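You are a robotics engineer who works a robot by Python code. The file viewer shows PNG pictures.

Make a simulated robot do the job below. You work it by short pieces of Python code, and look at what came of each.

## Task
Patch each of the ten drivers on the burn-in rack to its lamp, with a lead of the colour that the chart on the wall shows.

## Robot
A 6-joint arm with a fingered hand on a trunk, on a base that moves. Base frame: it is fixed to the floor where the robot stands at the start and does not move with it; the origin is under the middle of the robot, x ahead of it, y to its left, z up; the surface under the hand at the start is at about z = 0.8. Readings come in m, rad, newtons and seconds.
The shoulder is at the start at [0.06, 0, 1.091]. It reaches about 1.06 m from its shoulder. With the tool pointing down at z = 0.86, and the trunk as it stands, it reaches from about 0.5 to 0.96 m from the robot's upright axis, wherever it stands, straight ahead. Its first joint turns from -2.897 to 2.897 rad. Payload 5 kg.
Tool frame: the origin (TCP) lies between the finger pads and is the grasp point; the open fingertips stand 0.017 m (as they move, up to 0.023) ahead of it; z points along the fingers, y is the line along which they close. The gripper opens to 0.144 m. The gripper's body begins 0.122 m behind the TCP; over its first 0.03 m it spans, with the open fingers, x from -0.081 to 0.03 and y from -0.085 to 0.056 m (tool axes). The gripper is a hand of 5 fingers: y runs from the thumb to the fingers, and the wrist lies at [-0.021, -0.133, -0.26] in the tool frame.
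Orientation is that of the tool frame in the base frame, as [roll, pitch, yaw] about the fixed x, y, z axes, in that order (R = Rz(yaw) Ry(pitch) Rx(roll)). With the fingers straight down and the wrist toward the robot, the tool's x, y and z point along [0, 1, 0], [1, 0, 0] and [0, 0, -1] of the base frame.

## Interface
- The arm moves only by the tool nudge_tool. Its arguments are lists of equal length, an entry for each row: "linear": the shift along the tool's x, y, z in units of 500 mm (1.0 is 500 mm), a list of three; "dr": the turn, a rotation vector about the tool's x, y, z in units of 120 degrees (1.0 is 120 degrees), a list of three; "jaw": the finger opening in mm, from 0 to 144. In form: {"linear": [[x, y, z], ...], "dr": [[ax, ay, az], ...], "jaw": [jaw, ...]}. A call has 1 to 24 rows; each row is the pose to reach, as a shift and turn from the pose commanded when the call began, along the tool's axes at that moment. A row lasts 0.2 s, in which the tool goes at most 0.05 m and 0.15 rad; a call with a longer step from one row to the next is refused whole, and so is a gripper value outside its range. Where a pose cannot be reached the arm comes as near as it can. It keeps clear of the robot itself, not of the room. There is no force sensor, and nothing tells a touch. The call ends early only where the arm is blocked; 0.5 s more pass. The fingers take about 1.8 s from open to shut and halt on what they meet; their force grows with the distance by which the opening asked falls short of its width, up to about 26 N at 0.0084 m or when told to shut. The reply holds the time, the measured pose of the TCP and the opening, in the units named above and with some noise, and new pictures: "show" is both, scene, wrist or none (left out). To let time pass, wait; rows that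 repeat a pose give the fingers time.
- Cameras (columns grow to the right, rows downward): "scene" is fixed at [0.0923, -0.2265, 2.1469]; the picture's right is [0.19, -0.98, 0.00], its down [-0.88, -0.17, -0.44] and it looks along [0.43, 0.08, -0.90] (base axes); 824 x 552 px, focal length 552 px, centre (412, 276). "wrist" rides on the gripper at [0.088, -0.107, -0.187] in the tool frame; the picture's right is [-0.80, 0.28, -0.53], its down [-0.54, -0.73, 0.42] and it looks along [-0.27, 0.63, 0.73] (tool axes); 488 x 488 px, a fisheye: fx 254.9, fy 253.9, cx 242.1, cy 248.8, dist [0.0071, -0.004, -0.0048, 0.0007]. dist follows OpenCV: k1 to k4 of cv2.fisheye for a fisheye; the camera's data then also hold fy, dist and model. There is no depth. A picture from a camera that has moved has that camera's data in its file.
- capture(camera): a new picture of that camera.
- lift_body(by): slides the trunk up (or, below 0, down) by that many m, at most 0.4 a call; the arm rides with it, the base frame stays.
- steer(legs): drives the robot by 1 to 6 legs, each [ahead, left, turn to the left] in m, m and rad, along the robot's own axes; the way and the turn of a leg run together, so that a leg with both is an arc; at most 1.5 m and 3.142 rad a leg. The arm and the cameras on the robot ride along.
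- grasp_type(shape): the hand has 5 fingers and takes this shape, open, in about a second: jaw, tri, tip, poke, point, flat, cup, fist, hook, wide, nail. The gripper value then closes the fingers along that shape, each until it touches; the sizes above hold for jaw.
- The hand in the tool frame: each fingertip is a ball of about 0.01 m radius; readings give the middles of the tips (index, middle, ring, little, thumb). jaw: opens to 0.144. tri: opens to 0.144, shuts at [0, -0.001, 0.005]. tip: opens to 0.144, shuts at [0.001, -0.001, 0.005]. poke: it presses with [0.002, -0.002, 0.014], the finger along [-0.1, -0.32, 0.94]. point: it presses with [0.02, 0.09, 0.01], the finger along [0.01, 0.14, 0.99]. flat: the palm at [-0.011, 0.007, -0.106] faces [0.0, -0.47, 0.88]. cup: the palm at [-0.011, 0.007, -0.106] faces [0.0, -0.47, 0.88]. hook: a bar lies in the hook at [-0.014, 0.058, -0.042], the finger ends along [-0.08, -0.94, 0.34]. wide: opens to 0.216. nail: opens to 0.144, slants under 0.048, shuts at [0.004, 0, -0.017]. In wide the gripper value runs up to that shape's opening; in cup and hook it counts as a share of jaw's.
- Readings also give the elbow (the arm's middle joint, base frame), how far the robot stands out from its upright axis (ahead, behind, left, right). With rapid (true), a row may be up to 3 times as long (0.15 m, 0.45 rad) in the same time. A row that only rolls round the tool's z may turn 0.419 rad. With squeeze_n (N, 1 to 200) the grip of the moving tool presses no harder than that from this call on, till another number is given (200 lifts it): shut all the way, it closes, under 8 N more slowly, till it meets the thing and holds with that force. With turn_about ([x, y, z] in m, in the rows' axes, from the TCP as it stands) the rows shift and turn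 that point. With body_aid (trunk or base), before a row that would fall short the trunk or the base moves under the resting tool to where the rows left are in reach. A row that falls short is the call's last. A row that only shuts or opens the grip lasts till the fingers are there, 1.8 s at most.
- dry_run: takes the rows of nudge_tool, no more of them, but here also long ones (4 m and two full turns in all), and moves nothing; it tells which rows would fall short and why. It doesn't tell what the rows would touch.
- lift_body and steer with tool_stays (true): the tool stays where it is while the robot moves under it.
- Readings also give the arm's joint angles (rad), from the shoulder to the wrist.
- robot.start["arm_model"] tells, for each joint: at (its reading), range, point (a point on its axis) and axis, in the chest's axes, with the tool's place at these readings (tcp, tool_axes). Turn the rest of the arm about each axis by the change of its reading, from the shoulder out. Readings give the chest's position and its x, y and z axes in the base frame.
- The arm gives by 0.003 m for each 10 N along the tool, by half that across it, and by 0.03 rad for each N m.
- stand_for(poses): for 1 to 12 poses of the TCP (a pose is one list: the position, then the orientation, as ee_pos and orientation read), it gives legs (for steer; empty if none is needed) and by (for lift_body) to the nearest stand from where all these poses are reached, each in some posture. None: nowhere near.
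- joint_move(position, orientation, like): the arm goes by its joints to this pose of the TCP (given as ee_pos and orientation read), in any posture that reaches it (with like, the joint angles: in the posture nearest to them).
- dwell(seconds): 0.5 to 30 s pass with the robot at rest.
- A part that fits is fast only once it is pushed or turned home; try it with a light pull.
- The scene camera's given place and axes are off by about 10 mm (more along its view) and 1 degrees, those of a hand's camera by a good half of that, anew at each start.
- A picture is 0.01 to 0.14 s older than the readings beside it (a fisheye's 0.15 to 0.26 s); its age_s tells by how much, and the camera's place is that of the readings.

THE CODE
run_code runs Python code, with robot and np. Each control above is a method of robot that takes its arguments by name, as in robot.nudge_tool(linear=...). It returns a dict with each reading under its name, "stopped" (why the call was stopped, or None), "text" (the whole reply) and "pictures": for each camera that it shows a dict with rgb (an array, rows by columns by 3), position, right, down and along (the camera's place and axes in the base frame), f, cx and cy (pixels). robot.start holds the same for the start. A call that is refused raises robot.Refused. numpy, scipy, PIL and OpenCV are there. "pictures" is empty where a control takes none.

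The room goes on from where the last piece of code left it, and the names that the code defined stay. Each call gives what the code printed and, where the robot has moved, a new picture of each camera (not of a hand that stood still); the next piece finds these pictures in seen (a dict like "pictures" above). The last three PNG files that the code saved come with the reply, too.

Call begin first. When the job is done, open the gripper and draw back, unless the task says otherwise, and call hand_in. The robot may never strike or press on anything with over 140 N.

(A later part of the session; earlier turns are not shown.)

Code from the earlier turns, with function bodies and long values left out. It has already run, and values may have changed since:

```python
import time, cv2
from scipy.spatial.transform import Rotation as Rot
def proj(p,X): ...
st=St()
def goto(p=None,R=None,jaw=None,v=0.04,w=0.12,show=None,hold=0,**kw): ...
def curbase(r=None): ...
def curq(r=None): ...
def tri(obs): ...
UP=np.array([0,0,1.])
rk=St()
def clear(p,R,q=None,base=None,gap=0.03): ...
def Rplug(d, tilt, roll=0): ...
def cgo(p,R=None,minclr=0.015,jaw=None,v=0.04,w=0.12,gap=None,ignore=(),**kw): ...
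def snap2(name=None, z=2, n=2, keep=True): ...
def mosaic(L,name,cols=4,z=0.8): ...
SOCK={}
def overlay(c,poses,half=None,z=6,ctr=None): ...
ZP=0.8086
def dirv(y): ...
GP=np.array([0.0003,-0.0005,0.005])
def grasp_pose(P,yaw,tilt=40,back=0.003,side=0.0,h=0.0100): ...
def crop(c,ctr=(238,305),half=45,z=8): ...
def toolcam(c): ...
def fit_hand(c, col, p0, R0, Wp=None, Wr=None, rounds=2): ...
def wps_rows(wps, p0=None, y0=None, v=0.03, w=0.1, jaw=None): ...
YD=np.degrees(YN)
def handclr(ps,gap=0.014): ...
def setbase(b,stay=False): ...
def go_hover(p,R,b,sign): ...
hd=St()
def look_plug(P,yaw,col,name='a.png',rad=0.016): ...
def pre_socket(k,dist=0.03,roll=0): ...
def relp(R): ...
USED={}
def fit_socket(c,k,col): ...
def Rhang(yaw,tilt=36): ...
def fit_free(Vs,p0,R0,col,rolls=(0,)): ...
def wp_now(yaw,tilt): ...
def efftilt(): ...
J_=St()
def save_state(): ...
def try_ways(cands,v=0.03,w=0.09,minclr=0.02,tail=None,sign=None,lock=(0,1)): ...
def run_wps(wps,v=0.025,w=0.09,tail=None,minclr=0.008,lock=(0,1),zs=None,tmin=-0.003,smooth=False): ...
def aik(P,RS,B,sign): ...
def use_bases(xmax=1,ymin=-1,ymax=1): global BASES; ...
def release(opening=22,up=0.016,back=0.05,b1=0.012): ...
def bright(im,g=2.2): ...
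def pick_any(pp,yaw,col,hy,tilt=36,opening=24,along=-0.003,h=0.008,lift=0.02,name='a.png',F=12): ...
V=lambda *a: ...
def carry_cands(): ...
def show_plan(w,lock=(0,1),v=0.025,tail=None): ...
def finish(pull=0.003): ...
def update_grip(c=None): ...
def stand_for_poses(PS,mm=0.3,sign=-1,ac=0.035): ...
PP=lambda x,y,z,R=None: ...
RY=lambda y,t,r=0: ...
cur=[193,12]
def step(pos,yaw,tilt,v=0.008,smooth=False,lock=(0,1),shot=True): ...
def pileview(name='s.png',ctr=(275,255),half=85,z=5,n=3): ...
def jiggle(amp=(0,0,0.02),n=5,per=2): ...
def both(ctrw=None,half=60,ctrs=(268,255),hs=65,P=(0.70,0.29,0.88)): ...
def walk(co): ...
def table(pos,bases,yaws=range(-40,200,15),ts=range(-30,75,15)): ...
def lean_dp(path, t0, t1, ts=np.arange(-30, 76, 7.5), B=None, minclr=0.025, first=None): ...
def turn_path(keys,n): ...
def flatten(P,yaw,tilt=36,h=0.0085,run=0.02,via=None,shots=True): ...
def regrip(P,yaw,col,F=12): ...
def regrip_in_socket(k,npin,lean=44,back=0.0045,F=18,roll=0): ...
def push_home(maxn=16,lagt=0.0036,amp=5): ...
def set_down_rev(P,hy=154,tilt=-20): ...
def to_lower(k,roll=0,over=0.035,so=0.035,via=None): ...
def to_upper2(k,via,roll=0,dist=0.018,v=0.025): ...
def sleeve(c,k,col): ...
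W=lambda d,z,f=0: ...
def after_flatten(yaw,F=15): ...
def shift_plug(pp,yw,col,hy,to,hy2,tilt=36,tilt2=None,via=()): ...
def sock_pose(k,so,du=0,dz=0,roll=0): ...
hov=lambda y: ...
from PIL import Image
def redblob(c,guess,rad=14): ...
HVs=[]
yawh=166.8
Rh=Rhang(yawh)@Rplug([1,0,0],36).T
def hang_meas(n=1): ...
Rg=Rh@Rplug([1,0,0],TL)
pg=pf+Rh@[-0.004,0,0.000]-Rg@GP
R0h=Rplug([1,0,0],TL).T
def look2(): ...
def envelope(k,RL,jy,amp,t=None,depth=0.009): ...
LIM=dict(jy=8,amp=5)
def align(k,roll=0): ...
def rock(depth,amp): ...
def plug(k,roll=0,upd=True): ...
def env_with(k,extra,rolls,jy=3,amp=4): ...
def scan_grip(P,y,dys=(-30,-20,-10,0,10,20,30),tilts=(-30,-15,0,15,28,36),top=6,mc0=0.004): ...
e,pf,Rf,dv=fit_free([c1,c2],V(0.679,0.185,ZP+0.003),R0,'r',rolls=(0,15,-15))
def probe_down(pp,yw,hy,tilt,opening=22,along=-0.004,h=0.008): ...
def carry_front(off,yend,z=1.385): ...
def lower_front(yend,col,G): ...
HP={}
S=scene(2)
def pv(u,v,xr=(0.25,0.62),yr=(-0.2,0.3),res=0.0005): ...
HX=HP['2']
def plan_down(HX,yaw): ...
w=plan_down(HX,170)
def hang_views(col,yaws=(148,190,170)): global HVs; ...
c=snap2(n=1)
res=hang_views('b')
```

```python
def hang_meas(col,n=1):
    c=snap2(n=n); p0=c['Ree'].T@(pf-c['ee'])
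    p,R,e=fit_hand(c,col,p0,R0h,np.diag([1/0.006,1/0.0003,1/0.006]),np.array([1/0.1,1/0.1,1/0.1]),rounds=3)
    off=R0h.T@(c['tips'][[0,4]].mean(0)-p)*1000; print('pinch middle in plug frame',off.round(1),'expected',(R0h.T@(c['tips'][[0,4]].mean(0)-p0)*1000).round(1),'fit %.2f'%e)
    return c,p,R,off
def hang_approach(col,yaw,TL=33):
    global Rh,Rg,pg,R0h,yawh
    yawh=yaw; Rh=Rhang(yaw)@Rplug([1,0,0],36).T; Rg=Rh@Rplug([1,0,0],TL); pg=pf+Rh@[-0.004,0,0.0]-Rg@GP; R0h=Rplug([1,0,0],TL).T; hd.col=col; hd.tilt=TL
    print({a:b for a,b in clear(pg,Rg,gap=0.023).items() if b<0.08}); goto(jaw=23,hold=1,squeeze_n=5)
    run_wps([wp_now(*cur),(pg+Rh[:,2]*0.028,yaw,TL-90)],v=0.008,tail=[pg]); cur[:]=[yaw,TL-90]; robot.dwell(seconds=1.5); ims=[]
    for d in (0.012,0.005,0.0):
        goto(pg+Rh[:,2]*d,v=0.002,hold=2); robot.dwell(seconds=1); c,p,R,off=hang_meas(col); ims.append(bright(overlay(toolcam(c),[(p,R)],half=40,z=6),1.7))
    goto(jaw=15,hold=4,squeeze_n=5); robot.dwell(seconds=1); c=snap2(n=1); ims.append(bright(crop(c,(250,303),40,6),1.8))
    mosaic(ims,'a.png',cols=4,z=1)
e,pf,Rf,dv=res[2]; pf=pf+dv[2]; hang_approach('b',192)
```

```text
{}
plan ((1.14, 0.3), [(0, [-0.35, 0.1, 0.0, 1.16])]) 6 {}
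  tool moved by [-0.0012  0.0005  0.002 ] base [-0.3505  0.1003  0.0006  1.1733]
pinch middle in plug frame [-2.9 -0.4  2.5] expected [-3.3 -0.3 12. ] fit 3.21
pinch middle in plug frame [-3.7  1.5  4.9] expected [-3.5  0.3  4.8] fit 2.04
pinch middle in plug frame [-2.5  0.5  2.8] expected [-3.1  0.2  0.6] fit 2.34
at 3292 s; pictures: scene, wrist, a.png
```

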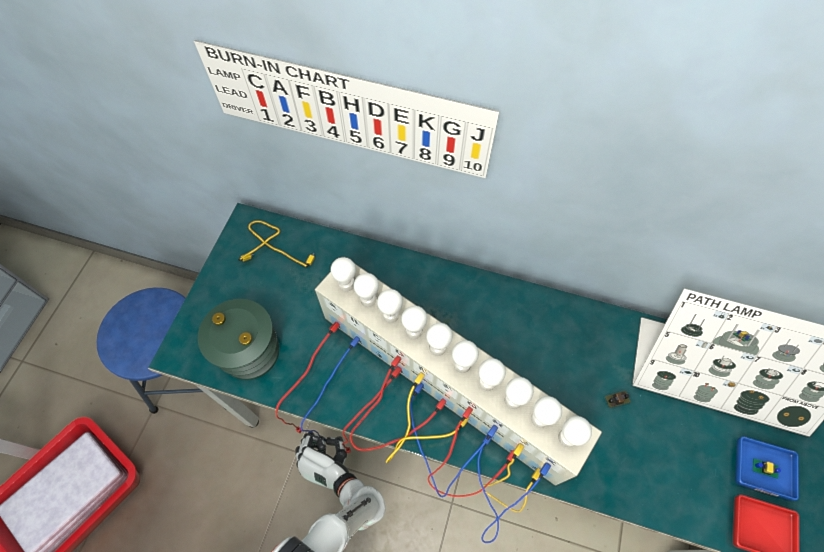

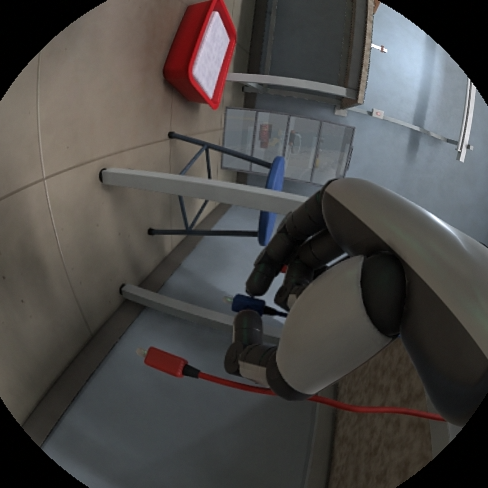

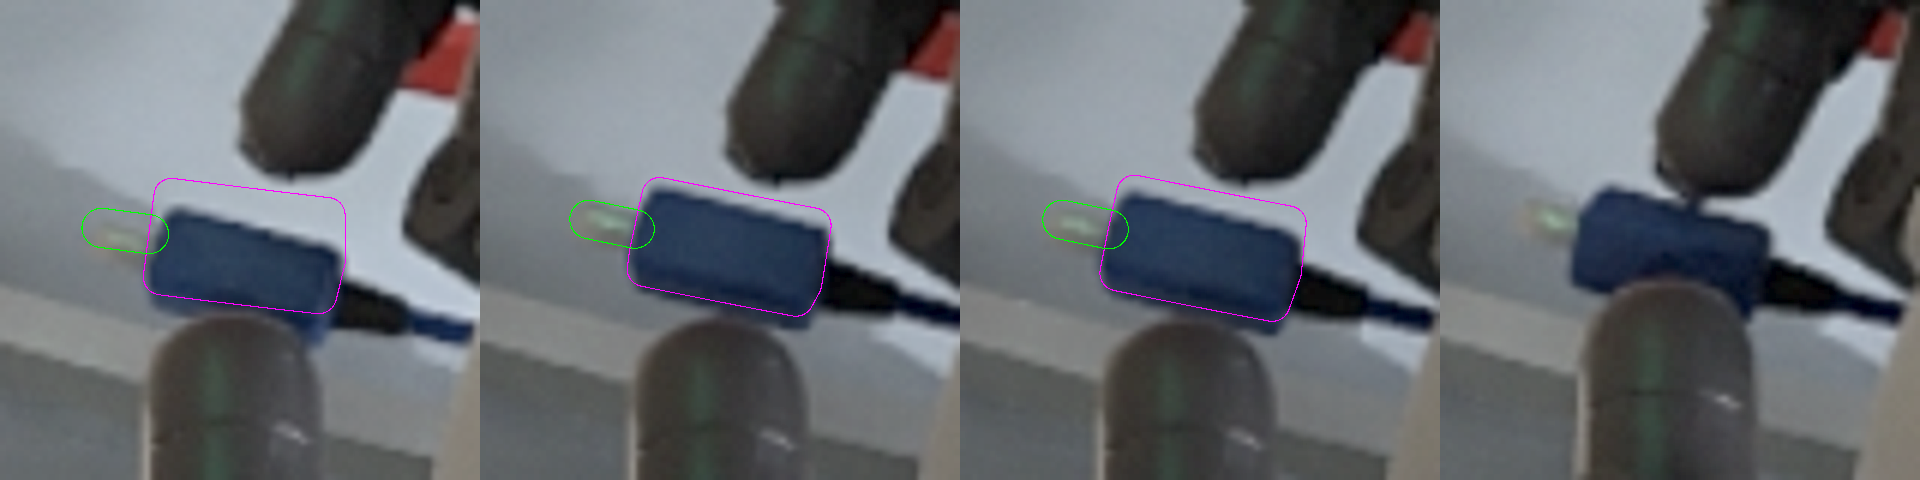

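```python
hd.p=np.array([0.005,-0.002,-0.012])
for t_ in (24,27,30):
    hd.R=Rplug([1,0,0],t_).T; hd.tilt=t_
    for r in (15,25): print(t_,r,envelope('A',r,4,4)[0])
goto(jaw=23,hold=3); goto(st.p+Rh[:,2]*0.02,v=0.005,hold=1); hang_approach('b',192,TL=27)
```

```text
24 15 {'rack': 0.002, 'lamps': 0.032}
24 25 {'rack': 0.003, 'lamps': 0.032}
27 15 {'rack': 0.003, 'lamps': 0.033, 'plamp': 0.043}
27 25 {'rack': 0.004, 'lamps': 0.033}
30 15 {'rack': 0.004, 'lamps': 0.034, 'plamp': 0.035}
30 25 {'rack': 0.004, 'lamps': 0.034, 'plamp': 0.046}
{}
plan ((0.04, 0.3), []) 2 {}
pinch middle in plug frame [-4.7  1.4 10.4] expected [-4.5 -0.3 11.9] fit 2.30
pinch middle in plug frame [-4.6  1.1  5.4] expected [-4.3 -0.1  5.1] fit 2.18
pinch middle in plug frame [-3.9  0.2 -1.3] expected [-4.  -0.1 -0.6] fit 1.78
at 3313 s; pictures: scene, wrist, a.png
```

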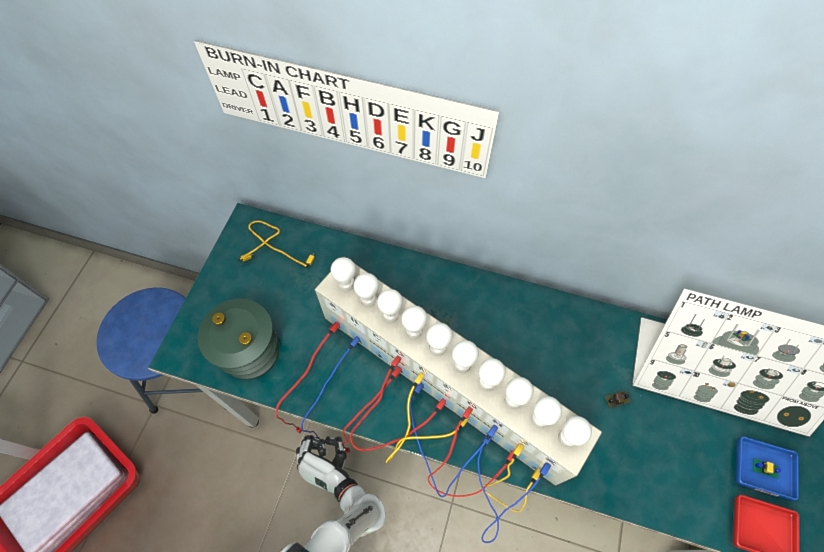

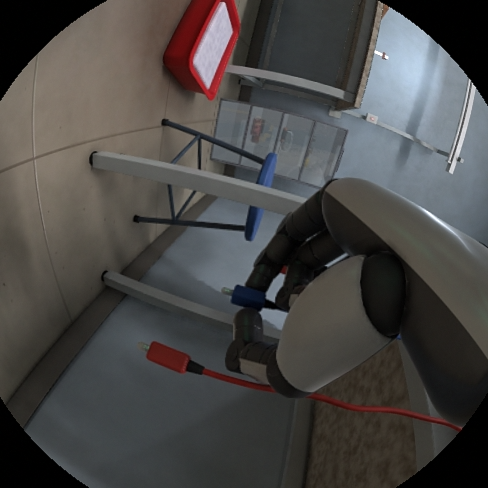

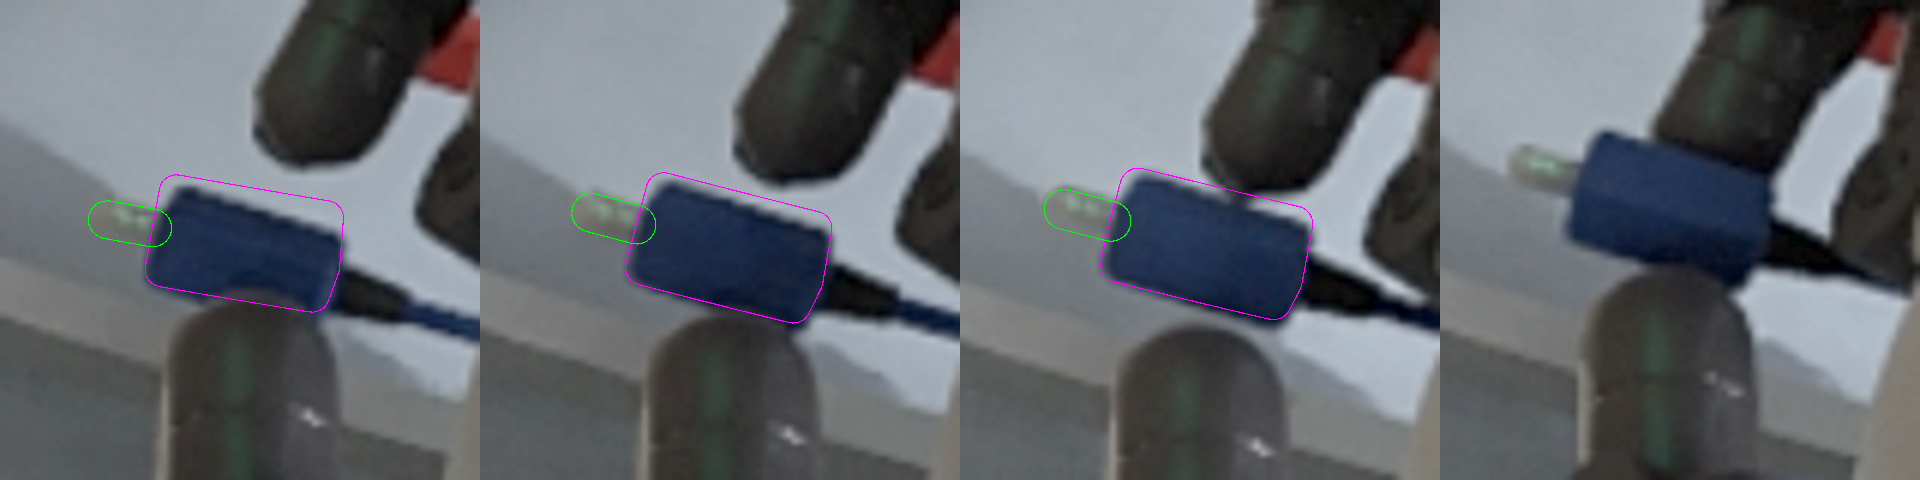

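```python
goto(jaw=23,hold=3); TL=30; Rg=Rh@Rplug([1,0,0],TL); pg=pf+Rh@[-0.004,0,0.001]-Rg@GP; R0h=Rplug([1,0,0],TL).T
goto(pg,Rg,v=0.002,w=0.01,hold=2); cur[:]=[yawh,TL-90]; robot.dwell(seconds=2); ims=[]
def mark(c,col):
    im=bright(crop(c,(250,303),40,6),1.8); x=proj(toolcam(c),np.array([0.0033,-0.0015,-0.017])+R0h@[0.004,0,-0.002]); cv2.drawMarker(im,(int((x[0]-210+.5)*6),int((x[1]-263+.5)*6)),(255,255,0),cv2.MARKER_CROSS,20,1); return im
for j in (23,18,14):
    goto(jaw=j,hold=4,squeeze_n=5); robot.dwell(seconds=1); c=snap2(n=1); ims.append(mark(c,'b'))
mosaic(ims,'a.png',cols=3,z=1)
```

```text
at 3329 s; pictures: scene, wrist, a.png
```

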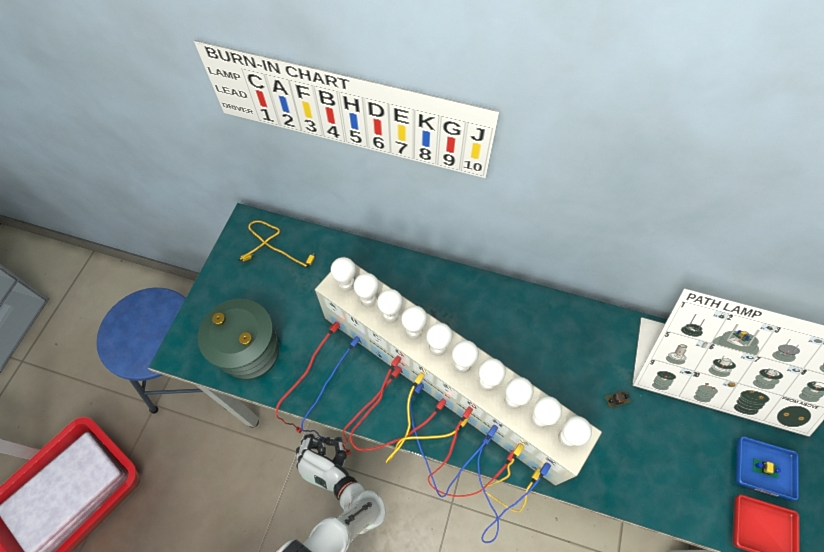

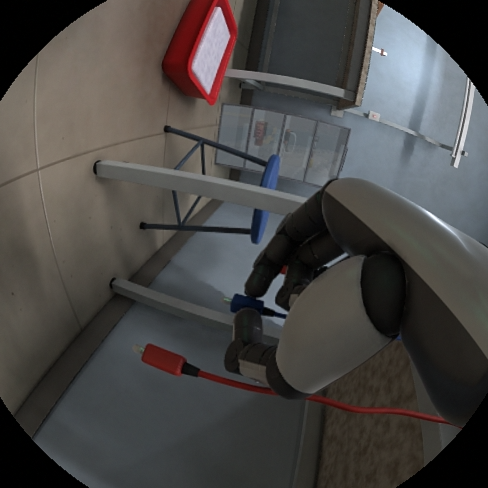

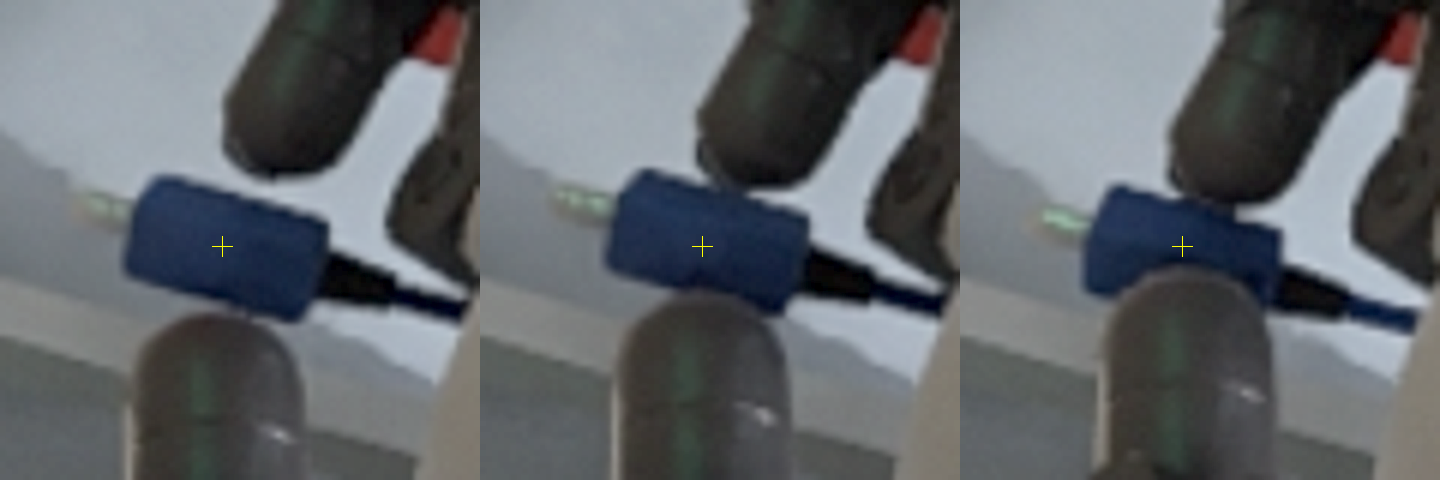

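```python
def hang_close(col):
    ims=[]
    for F in (5,12,18):
        r=goto(jaw=0,hold=8 if F==5 else 4,squeeze_n=F); c=snap2(n=1); print(F,c['gap'],c['tips'][[0,4]].round(4).tolist()); ims.append(mark(c,col))
        if c['gap']<0.005: break
    mosaic(ims,'a.png',cols=3,z=1)
    hd.col=col; hd.tilt=TL; hd.R=R0h@Rot.from_rotvec(np.radians([0,0,2])).as_matrix(); hd.p=np.array([0.005,-0.002,-0.012])
hang_close('b')
```

```text
5 0.0106 [[0.0037, 0.0152, -0.017], [0.0018, -0.0155, -0.0183]]
12 0.0091 [[0.0056, 0.0131, -0.0173], [0.0018, -0.0155, -0.0183]]
18 0.0076 [[0.0056, 0.0131, -0.0173], [0.0018, -0.0155, -0.0183]]
at 3335 s; pictures: scene, wrist, a.png
```

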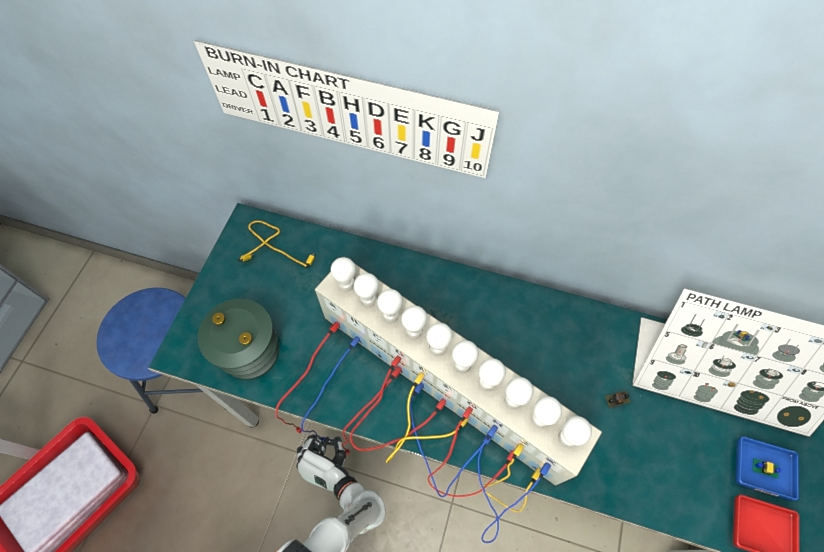

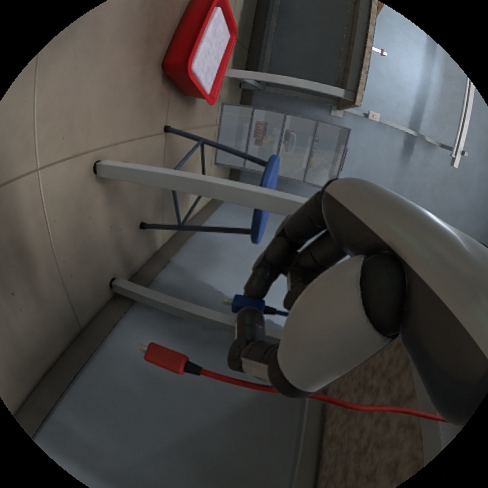

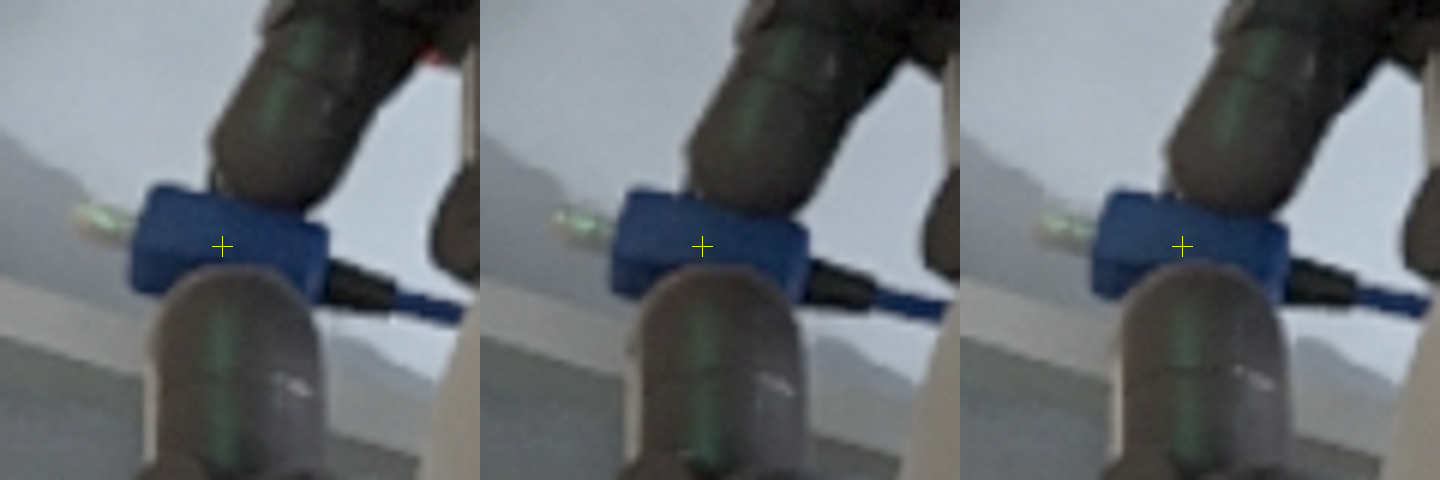

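```python
def plan_up(y,yend=0,tend=30):
    y0=cur[0]; cands=[]; p1=st.p-dirv(np.radians(y0+180))*0.06+UP*0.02
    for x in (0.14,0.17):
        for (f1,t1),(f2,t2) in [((0.2,-10),(0.5,-40)),((0.1,-25),(0.4,-50)),((0.3,-30),(0.6,-54)),((0.4,30),(0.8,-10)),((0.25,-30),(0.5,-54)),((0.0,-30),(0.3,-54)),((0.2,10),(0.5,-30))]:
            cands.append([wp_now(*cur),(p1,y0,cur[1]),(V(0.19,y,0.63),min(y0,165),-54),(V(x,y,0.73),yend+(y0-yend)*f2,t2),(V(x,y,0.87),yend+(y0-yend)*f1,t1),(V(0.22,y,0.98),yend,tend)])
    return try_ways(cands)
w=plan_up(0.07); print([(x[1],x[2]) for x in w]); show_plan(w)
```

```text
[(0.79, 11), (0.92, 4), (0.96, 9), (1.01, 7), (1.14, 0), (1.25, 2), (1.28, 13), (1.29, 1), (1.32, 6), (1.41, 8), (1.83, 10), (1.86, 3), (2.5, 5), (2.54, 12)]
[(192, -60), (192, -60), (165, -54), (96.0, -54), (48.0, -30), (0, 30)]
59 ((0.79, 0.2), []) {}
at 3335 s; pictures: none, as the robot has not moved
```

```python
run_wps(w,v=0.02,minclr=0.02); cur[:]=[0,30]; c=snap2(n=2)
def axis_fit(c,col,sd=(0.04,0.1,0.06)):
    best=None
    for dp in (0,-8,8):
        R0=hd.R@Rot.from_rotvec(np.radians([0,dp,0])).as_matrix()
        p,R,e=fit_hand(c,col,hd.p,R0,np.array([hd.R[:,0]/0.002,hd.R[:,1]/0.0004,hd.R[:,2]/0.002]),1/np.array(sd),rounds=3); print(dp,p,relp(R),'%.2f'%e)
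        if best is None or e<best[2]: best=(p,R,e)
    mosaic([bright(overlay(toolcam(c),[(hd.p,hd.R)],half=40,z=7),1.6),bright(overlay(toolcam(c),[best[:2]],half=40,z=7),1.6)],'a.png',cols=2,z=1); return best[:2]
p,R=axis_fit(c,'b')
```

```text
plan ((0.8, 0.2), []) 60 {}
0 [ 0.0033 -0.0019 -0.011 ] [-1.   1.2 -0. ] 1.45
-8 [ 0.0031 -0.0016 -0.0104] [-1.1 -0.5  0.6] 1.45
8 [ 0.0037 -0.0017 -0.0126] [-0.5  9.7  2.1] 1.50
at 3353 s; pictures: scene, wrist, a.png
```

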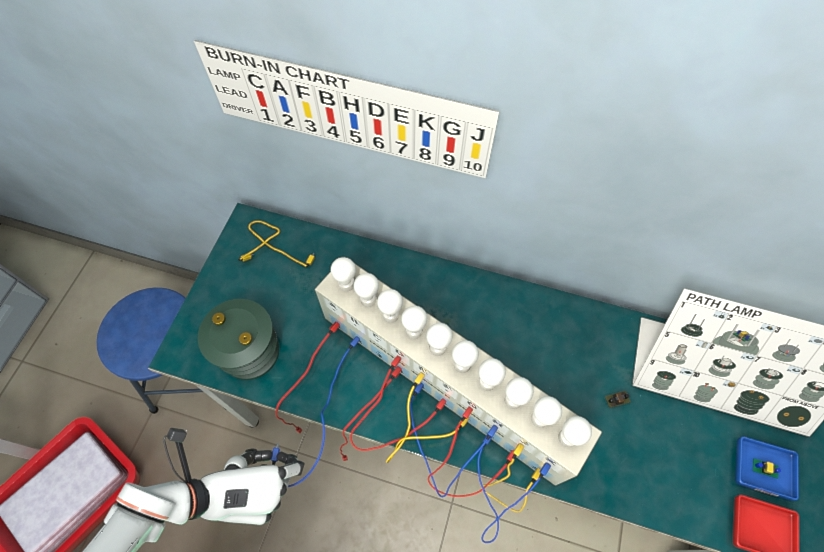

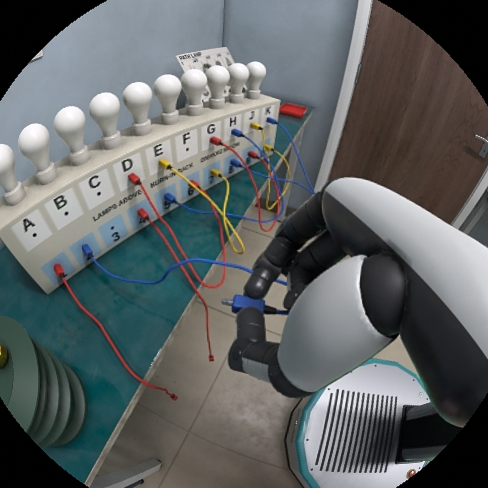

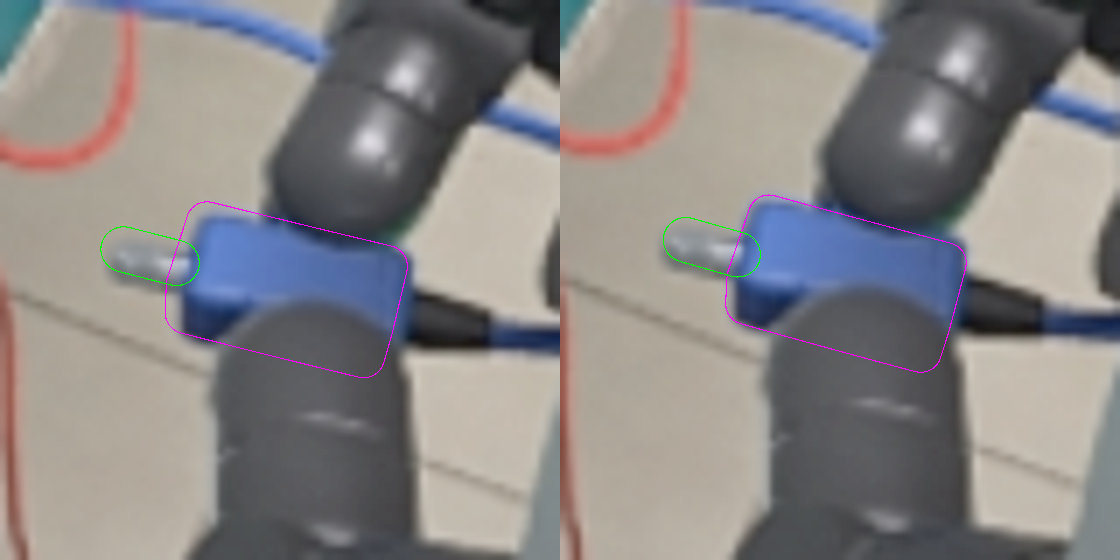

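```python
hd.p=np.array([0.0035,-0.002,-0.011]); hd.tilt=31; hd.R=Rplug([1,0,0],31).T@Rot.from_rotvec(np.radians([0,0,4])).as_matrix(); t=hd.tilt; use_bases(xmax=-0.1)
RL=20; LIM.update(jy=6,amp=4); print(envelope('A',RL,6,4)[0]); env,PS=envelope('A',RL,3,7)
p1=pre_socket('A',0.05,RL)[0]; p=pre_socket('A',0.02,RL)[0]
w=[wp_now(*cur),(V(0.38,0.06,0.98),-5,t,10),(V(0.46,0.06,0.965),-15,t,RL),(p1+UP*0.02,YD,t,RL),(p,YD,t,RL)]
b=stand_for_poses(PS+[(x[0],RY(*x[1:])) for x in w[1:]],mm=0.3); print(handclr(wps_rows([tuple(x)+(0,)*(4-len(x)) for x in w],v=0.01,w=0.09)))
run_wps(w[:2],v=0.015); setbase(b,True); w[1]=(st.p.copy(),-5,t,10)
run_wps(w[1:],v=0.012,tail=[pre_socket('A',-0.012,RL)[0]],minclr=0.012); cur[:]=[YD,t]
goto(jaw=0,hold=3,squeeze_n=20); c=snap2(n=2); p,R=axis_fit(c,'b',sd=(0.04,0.04,0.1))
```

```text
{'rack': 0.003, 'lamps': 0.034, 'plamp': 0.038}
stand [-0.15  0.25  0.    1.16] 0.11
{'table': 0.117, 'rack': 0.036, 'lamps': 0.062, 'plamp': 0.044, 'wall': 0.306, 'sheet': 0.733, 'plugs': 0.069}
plan ((0.03, 0.3), []) 11 {}
  tool moved by [ 0.0004 -0.002   0.0013] base [-0.1515  0.2482  0.0006  1.1756]
plan ((0.61, 0.2), []) 17 {'rack': 0.036, 'plamp': 0.044}
0 [ 0.0038 -0.0014 -0.0108] [-0.3  0.8  5.8] 1.11
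-8 [ 0.0041 -0.0016 -0.0111] [-0.7 -2.1  7.4] 1.10
8 [ 0.0042 -0.0019 -0.0121] [-0.1  3.4  5.8] 1.14
at 3375 s; pictures: scene, wrist, a.png
```

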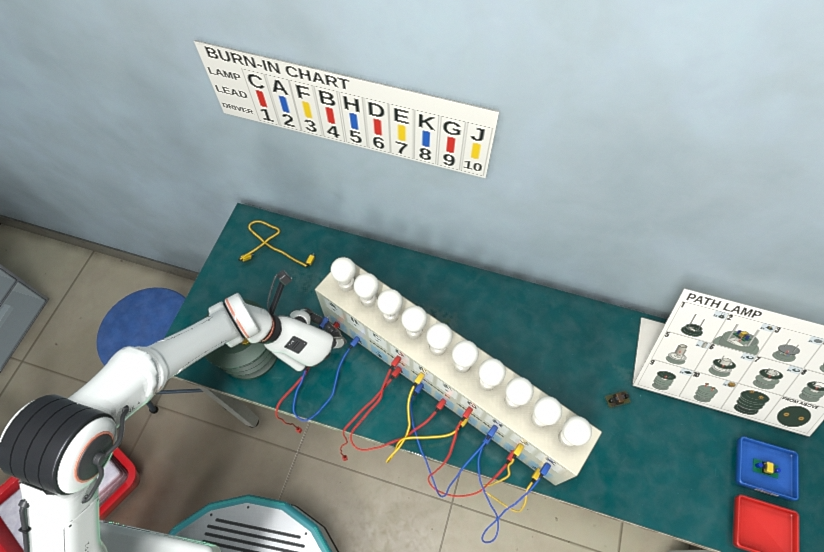

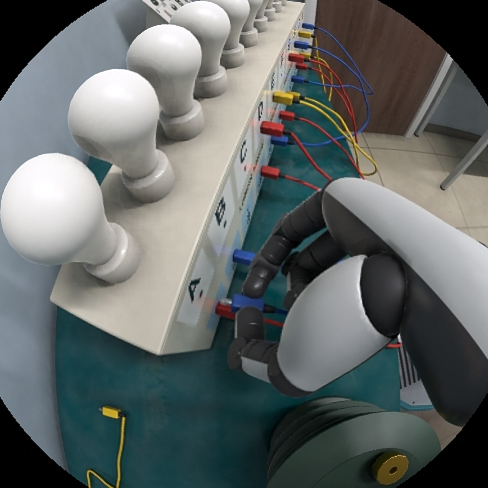

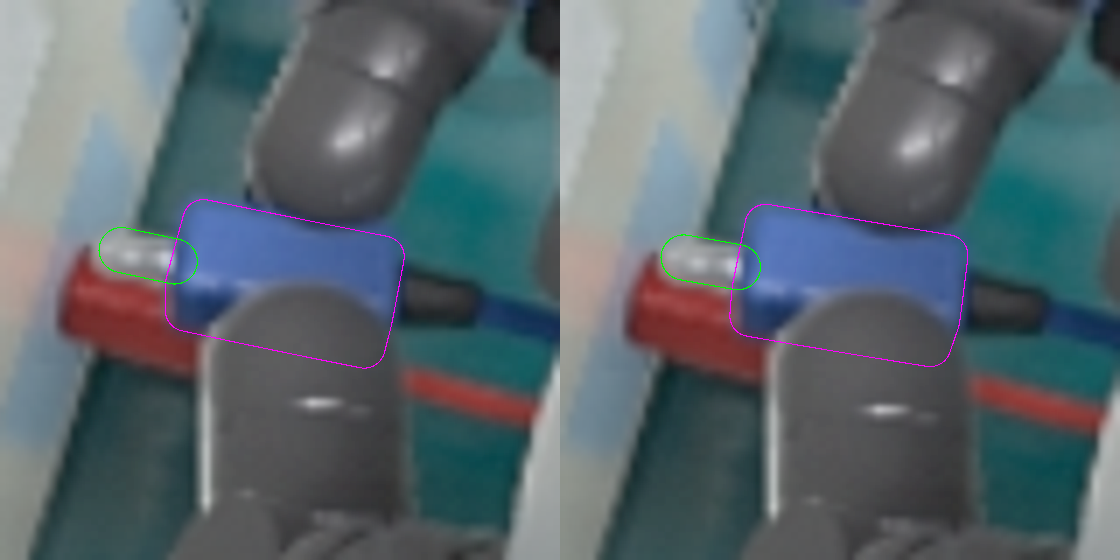

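```python
hd.p=np.array([0.004,-0.0016,-0.011]); hd.R=Rplug([1,0,0],31).T@Rot.from_rotvec(np.radians([-0.5,0,6.5])).as_matrix(); hd.tilt=31
env,PS=envelope('A',RL,6,4); ms=[aik(p,R,curbase()[None],-1)[1][0].round(2) for p,R in PS]; print(env,ms,curq(),hd.R.T@(c['tips'][0]-hd.p),hd.R.T@(c['tips'][4]-hd.p))
if min(ms)>0.08: print(plug('A',RL,upd=False))
```

```text
{'rack': 0.003, 'lamps': 0.034, 'plamp': 0.037} [np.float64(0.51), np.float64(0.42), np.float64(0.31), np.float64(0.22), np.float64(0.21), np.float64(0.27), np.float64(0.39), np.float64(0.5)] [ 0.136  0.565  0.     1.868  2.389 -0.675 -0.058] [-0.0026 -0.0138  0.005 ] [-0.0031  0.0136  0.0048]
{'rack': 0.007, 'lamps': 0.033}
A pin(u,n,z) [  1.4 -19.2  -1.7] yaw,pitch [-2.   0.7] slip 0.7 fit 1.11 dots 2 lag 0.7
A pin(u,n,z) [ -0.9 -13.   -1. ] yaw,pitch [1.1 0.6] slip 0.0 fit 0.99 dots 2 lag 2.1
few dots 1
A pin(u,n,z) [ 0.2 -7.1  1.1] yaw,pitch [-2.1  1.8] slip -0.3 fit 1.11 dots 0 lag 1.9
(0, 0) few dots 0
A pin(u,n,z) [ 0.8 -1.5 -0.5] yaw,pitch [2.6 0.5] slip -1.0 fit 0.90 dots 0 lag 3.2
mouth True
  d 3.9 gap 5.8 few dots 0
A pin(u,n,z) [ 0.3  1.3 -0.4] yaw,pitch [1.3 1.4] slip -1.9 fit 0.91 dots 0 lag 2.3
  d 5.5 gap 7.0 few dots 0
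A pin(u,n,z) [ 0.2  1.7 -1.2] yaw,pitch [0.9 0.5] slip -2.3 fit 0.72 dots 0 lag 3.2
  d 7.1 gap 7.1 few dots 0
A pin(u,n,z) [ 0.4  2.8 -0.2] yaw,pitch [2.7 0.3] slip -2.5 fit 0.85 dots 0 lag 3.5
  d 8.7 gap 7.1 few dots 0
A pin(u,n,z) [ 0.7  5.4 -0.8] yaw,pitch [2.7 0.3] slip -2.5 fit 0.78 dots 0 lag 2.4
  d 10.3 gap 7.2 few dots 0
A pin(u,n,z) [ 0.7  6.2 -0.4] yaw,pitch [0.6 1. ] slip -2.5 fit 0.92 dots 0 lag 3.3
  d 11.5 gap 8.1 few dots 0
A pin(u,n,z) [ 0.1  7.9 -0.2] yaw,pitch [-0.   1.5] slip -3.0 fit 1.07 dots 0 lag 2.3
  d 12.7 gap 8.1 few dots 0
A pin(u,n,z) [ 0.2  8.1 -0.3] yaw,pitch [-0.6  1.1] slip -3.2 fit 1.27 dots 0 lag 3.1
pull few dots 0
A pin(u,n,z) [ 0.2  5.1 -0.3] yaw,pitch [ 2.3 -0.1] slip -1.6 fit 1.30 dots 0 lag -1.0
came back on the pull
False
at 3440 s; pictures: scene, wrist, a.png
```

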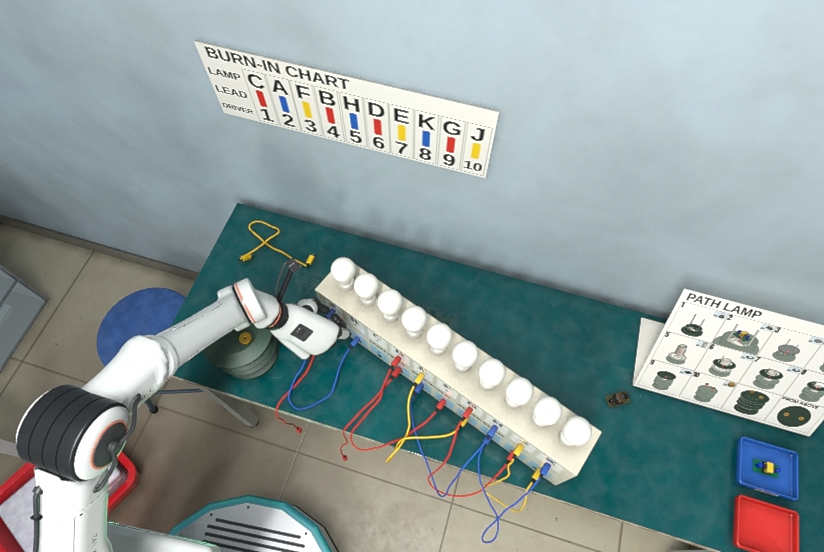

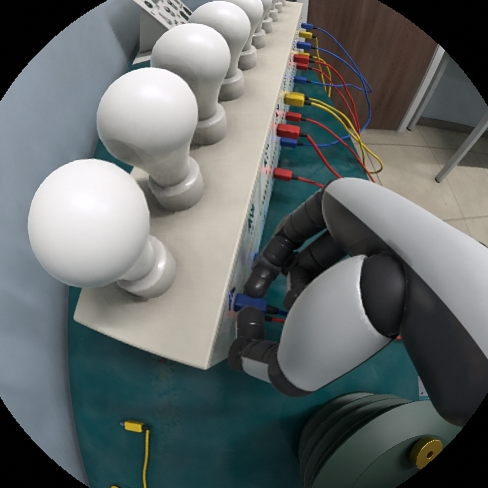

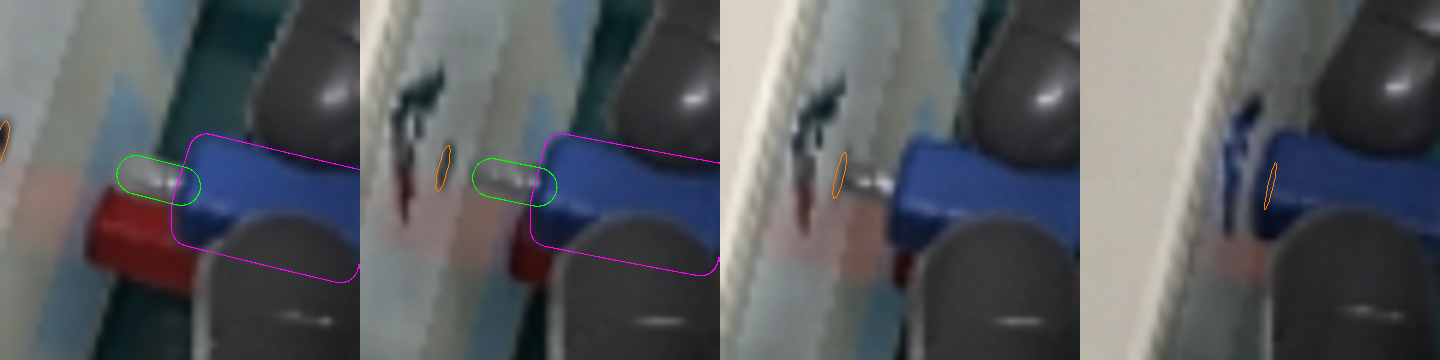

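```python
g=release(); c=J_.after; x,y=proj(c,SOCK['A']-rk.n*0.013).astype(int); print(g)
for k in ['1','2','4','D']: fit_socket(c,k,USED[k])
mosaic([J_.ims[-1],crop(c,(x,y),half=30,z=6)],'a.png',cols=2,z=1.6); save_state()
```

```text
{'rack': 0.02}
A gap to face 0.4 mm roll,pitch,yaw [19.7 -4.7  0.9] fit 0.87 dots ['B', 'C']
0.00035670969867587174
1 gap to face 10.1 mm roll,pitch,yaw [ 3.1 26.5 -7.9] fit 2.22 dots ['B', 'C']
2 gap to face 0.6 mm roll,pitch,yaw [18.7  0.7  1.8] fit 1.22 dots ['B', 'C']
4 gap to face 0.8 mm roll,pitch,yaw [-4.2 -1.9  0.7] fit 0.84 dots ['B', 'C']
D gap to face 0.9 mm roll,pitch,yaw [-2.  -1.1  0.9] fit 0.74 dots ['B', 'C']
at 3451 s; pictures: scene, wrist, a.png
```

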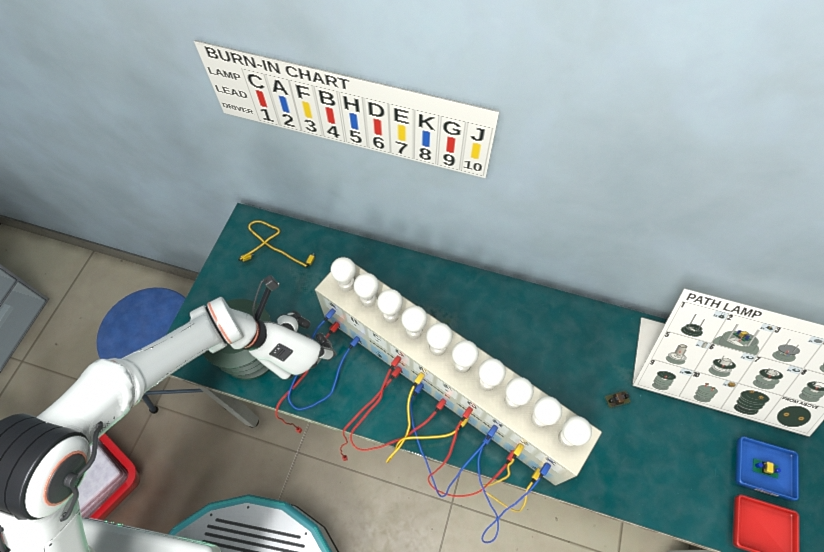

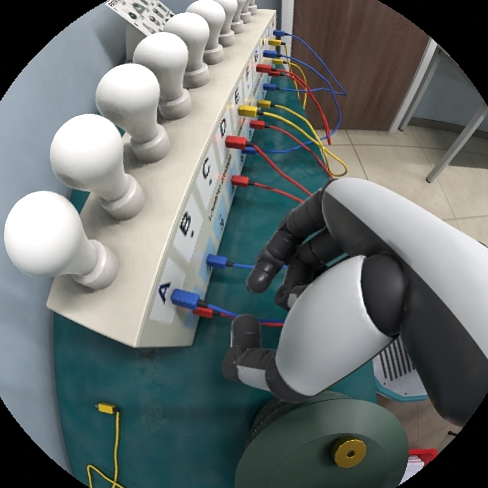

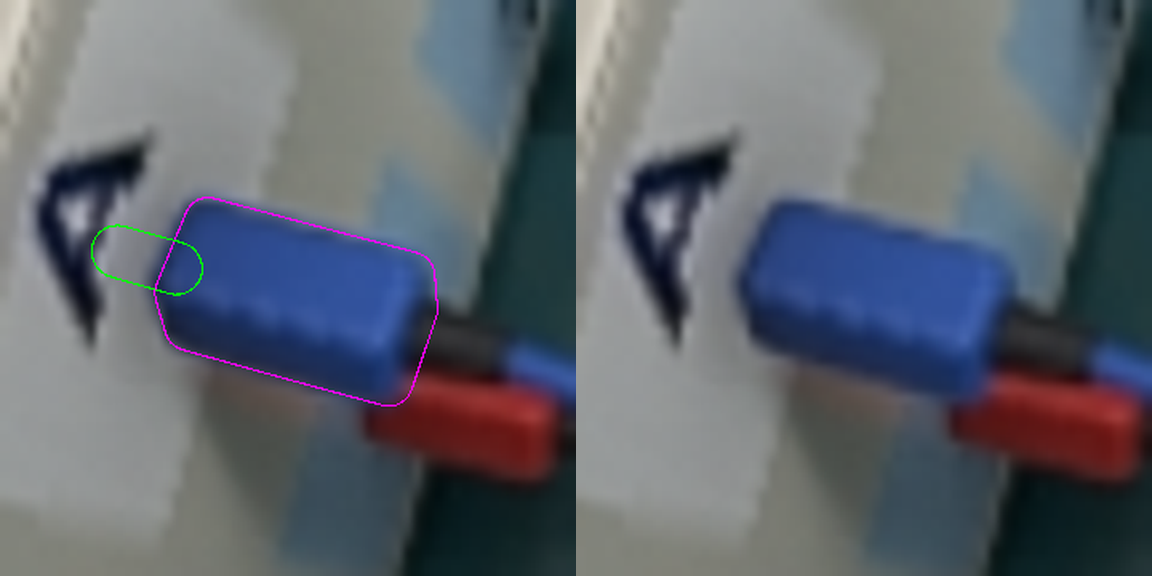

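```python
cgo(st.p+UP*0.08+rk.u*0.005,minclr=0.01,v=0.015); cgo(st.p+UP*0.08,RY(-5,36,0),minclr=0.02,v=0.02); cur[:]=[-5,36]; use_bases()
P=V(0.757,0.175,ZP); hy=-8; t=34
pg_,R=grasp_pose(P,np.radians(hy),t,0.004,0,0.008); d=dirv(np.radians(hy)); ph_=pg_+UP*0.035-d*0.03
print(clear(pg_,R,gap=0.024),clear(ph_,R,gap=0.024))
b=stand_for_poses([(pg_,R),(ph_,R),(pg_+UP*0.1,R),(V(0.77,0.25,1.36),RY(5,58))],mm=0.35)
go_hover(ph_+UP*0.07,R,b,-1); cgo(ph_,R,minclr=0.01,ignore=('table',),v=0.015); cur[:]=[hy,t]; print(curq())
pp,yw,e=look_plug(P,np.radians(-3),'y')
```

```text
{'table': 0.001, 'rack': 0.056, 'lamps': 0.086, 'plamp': 0.018, 'wall': 0.114, 'sheet': 0.863, 'plugs': 0.1} {'table': 0.036, 'rack': 0.047, 'lamps': 0.082, 'plamp': 0.012, 'wall': 0.144, 'sheet': 0.864, 'plugs': 0.093}
stand [-0.05  0.25  0.    1.16] 0.56
[-0.145  0.96   0.     1.557  2.068 -0.946  0.234]
plug [0.7536 0.1764 0.8086] yaw -11.6 fit 0.72 moved [-0.0034  0.0014]
at 3469 s; pictures: scene, wrist, a.png
```

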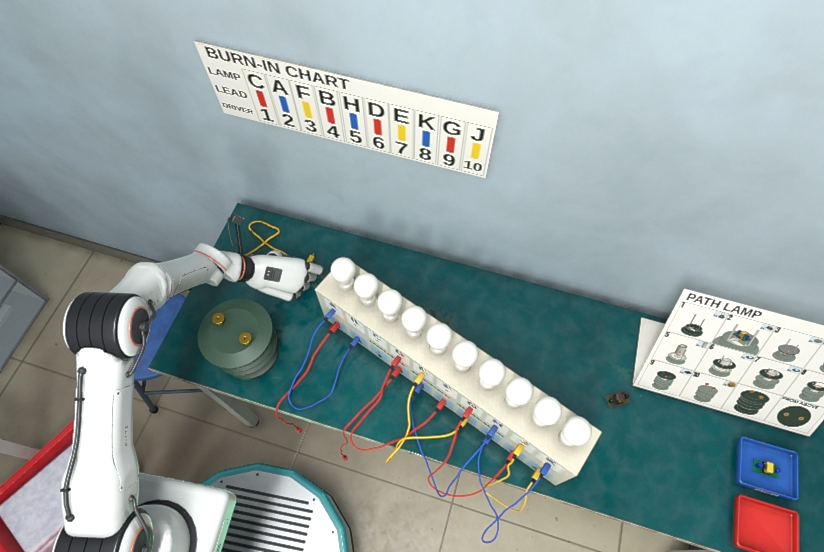

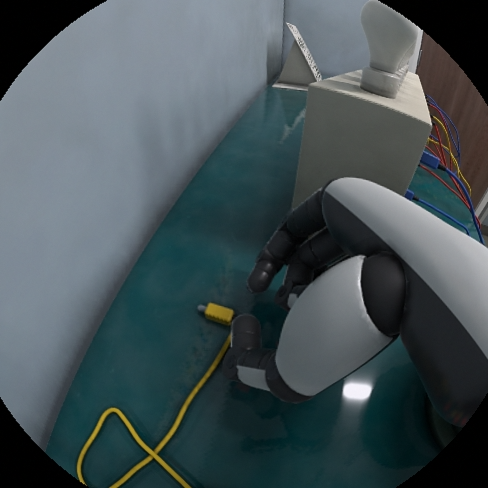

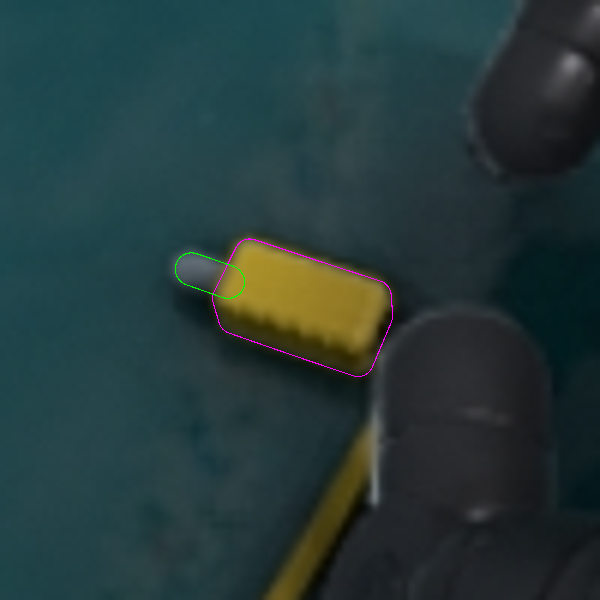

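```python
ok=probe_down(pp,yw,-15,34,opening=23)
if ok:
    pick_any(pp,yw,'y',-15,tilt=34,opening=23,along=-0.0045,h=0.008,F=17); cur[:]=[-15,34]
    print(relp(hd.R),efftilt(),hd.R.T@(st.last['fingertips'][0]-hd.p),hd.R.T@(st.last['fingertips'][4]-hd.p))
```

```text
dz 0.01 err [0.0007 0.002  0.0006]
dz 0.006 err [-0.0003  0.0012  0.0011]
dz 0.003 err [-0.0009  0.0013  0.0003]
in hand [ 0.0062 -0.0025 -0.0125] [-1.1  7.   8.6] fit 1.36 balls in plug axes [-0.0063 -0.0148  0.0014] [-0.0023  0.0151  0.0033]
zerr 0.0011 gap 0.0089 0.0088 lifted [ 0.0058 -0.0023 -0.0124] fit 1.32
[ 0.4  7.5 11.9] 41.53575752699726 [-0.0055 -0.0141  0.0024] [-0.0024  0.0159  0.0029]
at 3489 s; pictures: scene, wrist, a.png
```

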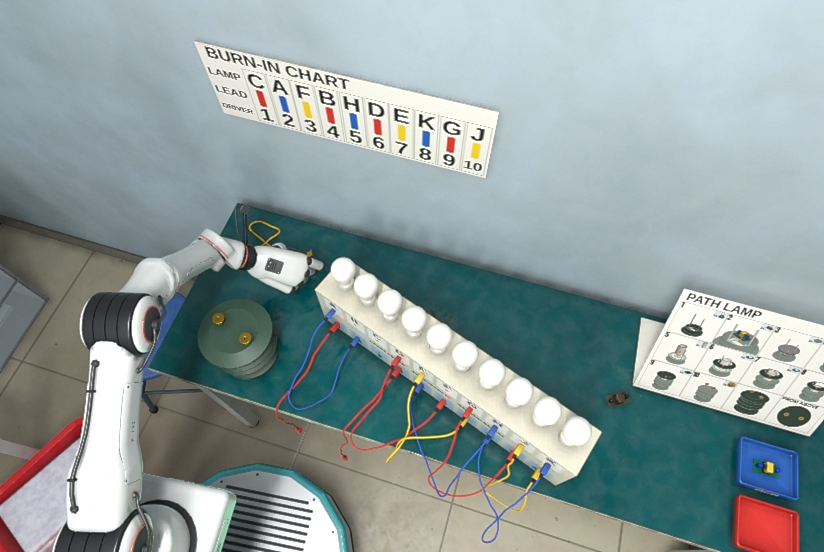

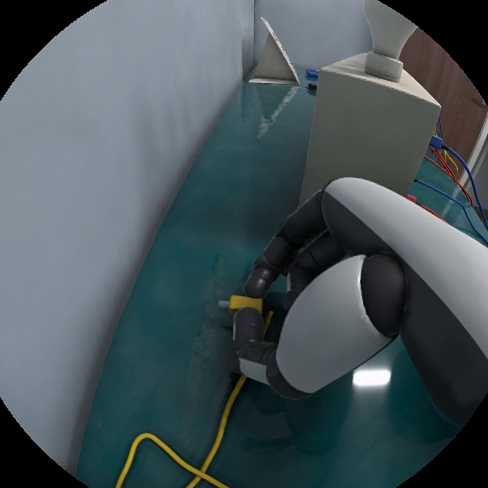

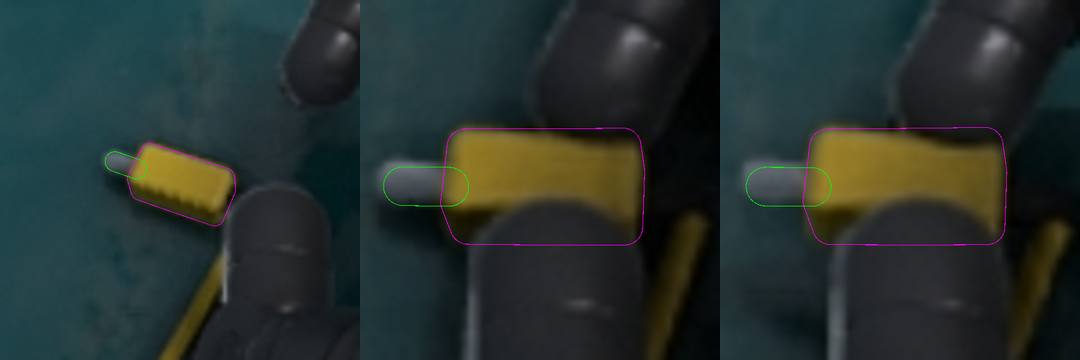

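```python
hd.tilt=34; hd.R=Rplug([1,0,0],34).T@Rot.from_rotvec(np.radians([0,0,7])).as_matrix(); G2=(hd.p.copy(),hd.R.copy())
w=[wp_now(*cur),(V(0.77,0.19,0.90),-12,37),(V(0.77,0.23,1.0),-5,45),(V(0.78,0.28,1.12),3,55),(V(0.78,0.32,1.24),5,58),(V(0.77,0.33,1.30),5,58)]
run_wps(w,v=0.011,minclr=0.015); cur[:]=[5,58]; L=look2()
step((0.76,0.31,1.385),5,58,v=0.005,shot=False); robot.dwell(seconds=3); L+=look2(); mosaic(L,'a.png',cols=2,z=1)
```

```text
plan ((0.0, 0.3), []) 48 {'table': 0.031, 'plamp': 0.05}
plan ((0.0, 0.3), []) 18 {}
at 3518 s; pictures: scene, wrist, a.png
```

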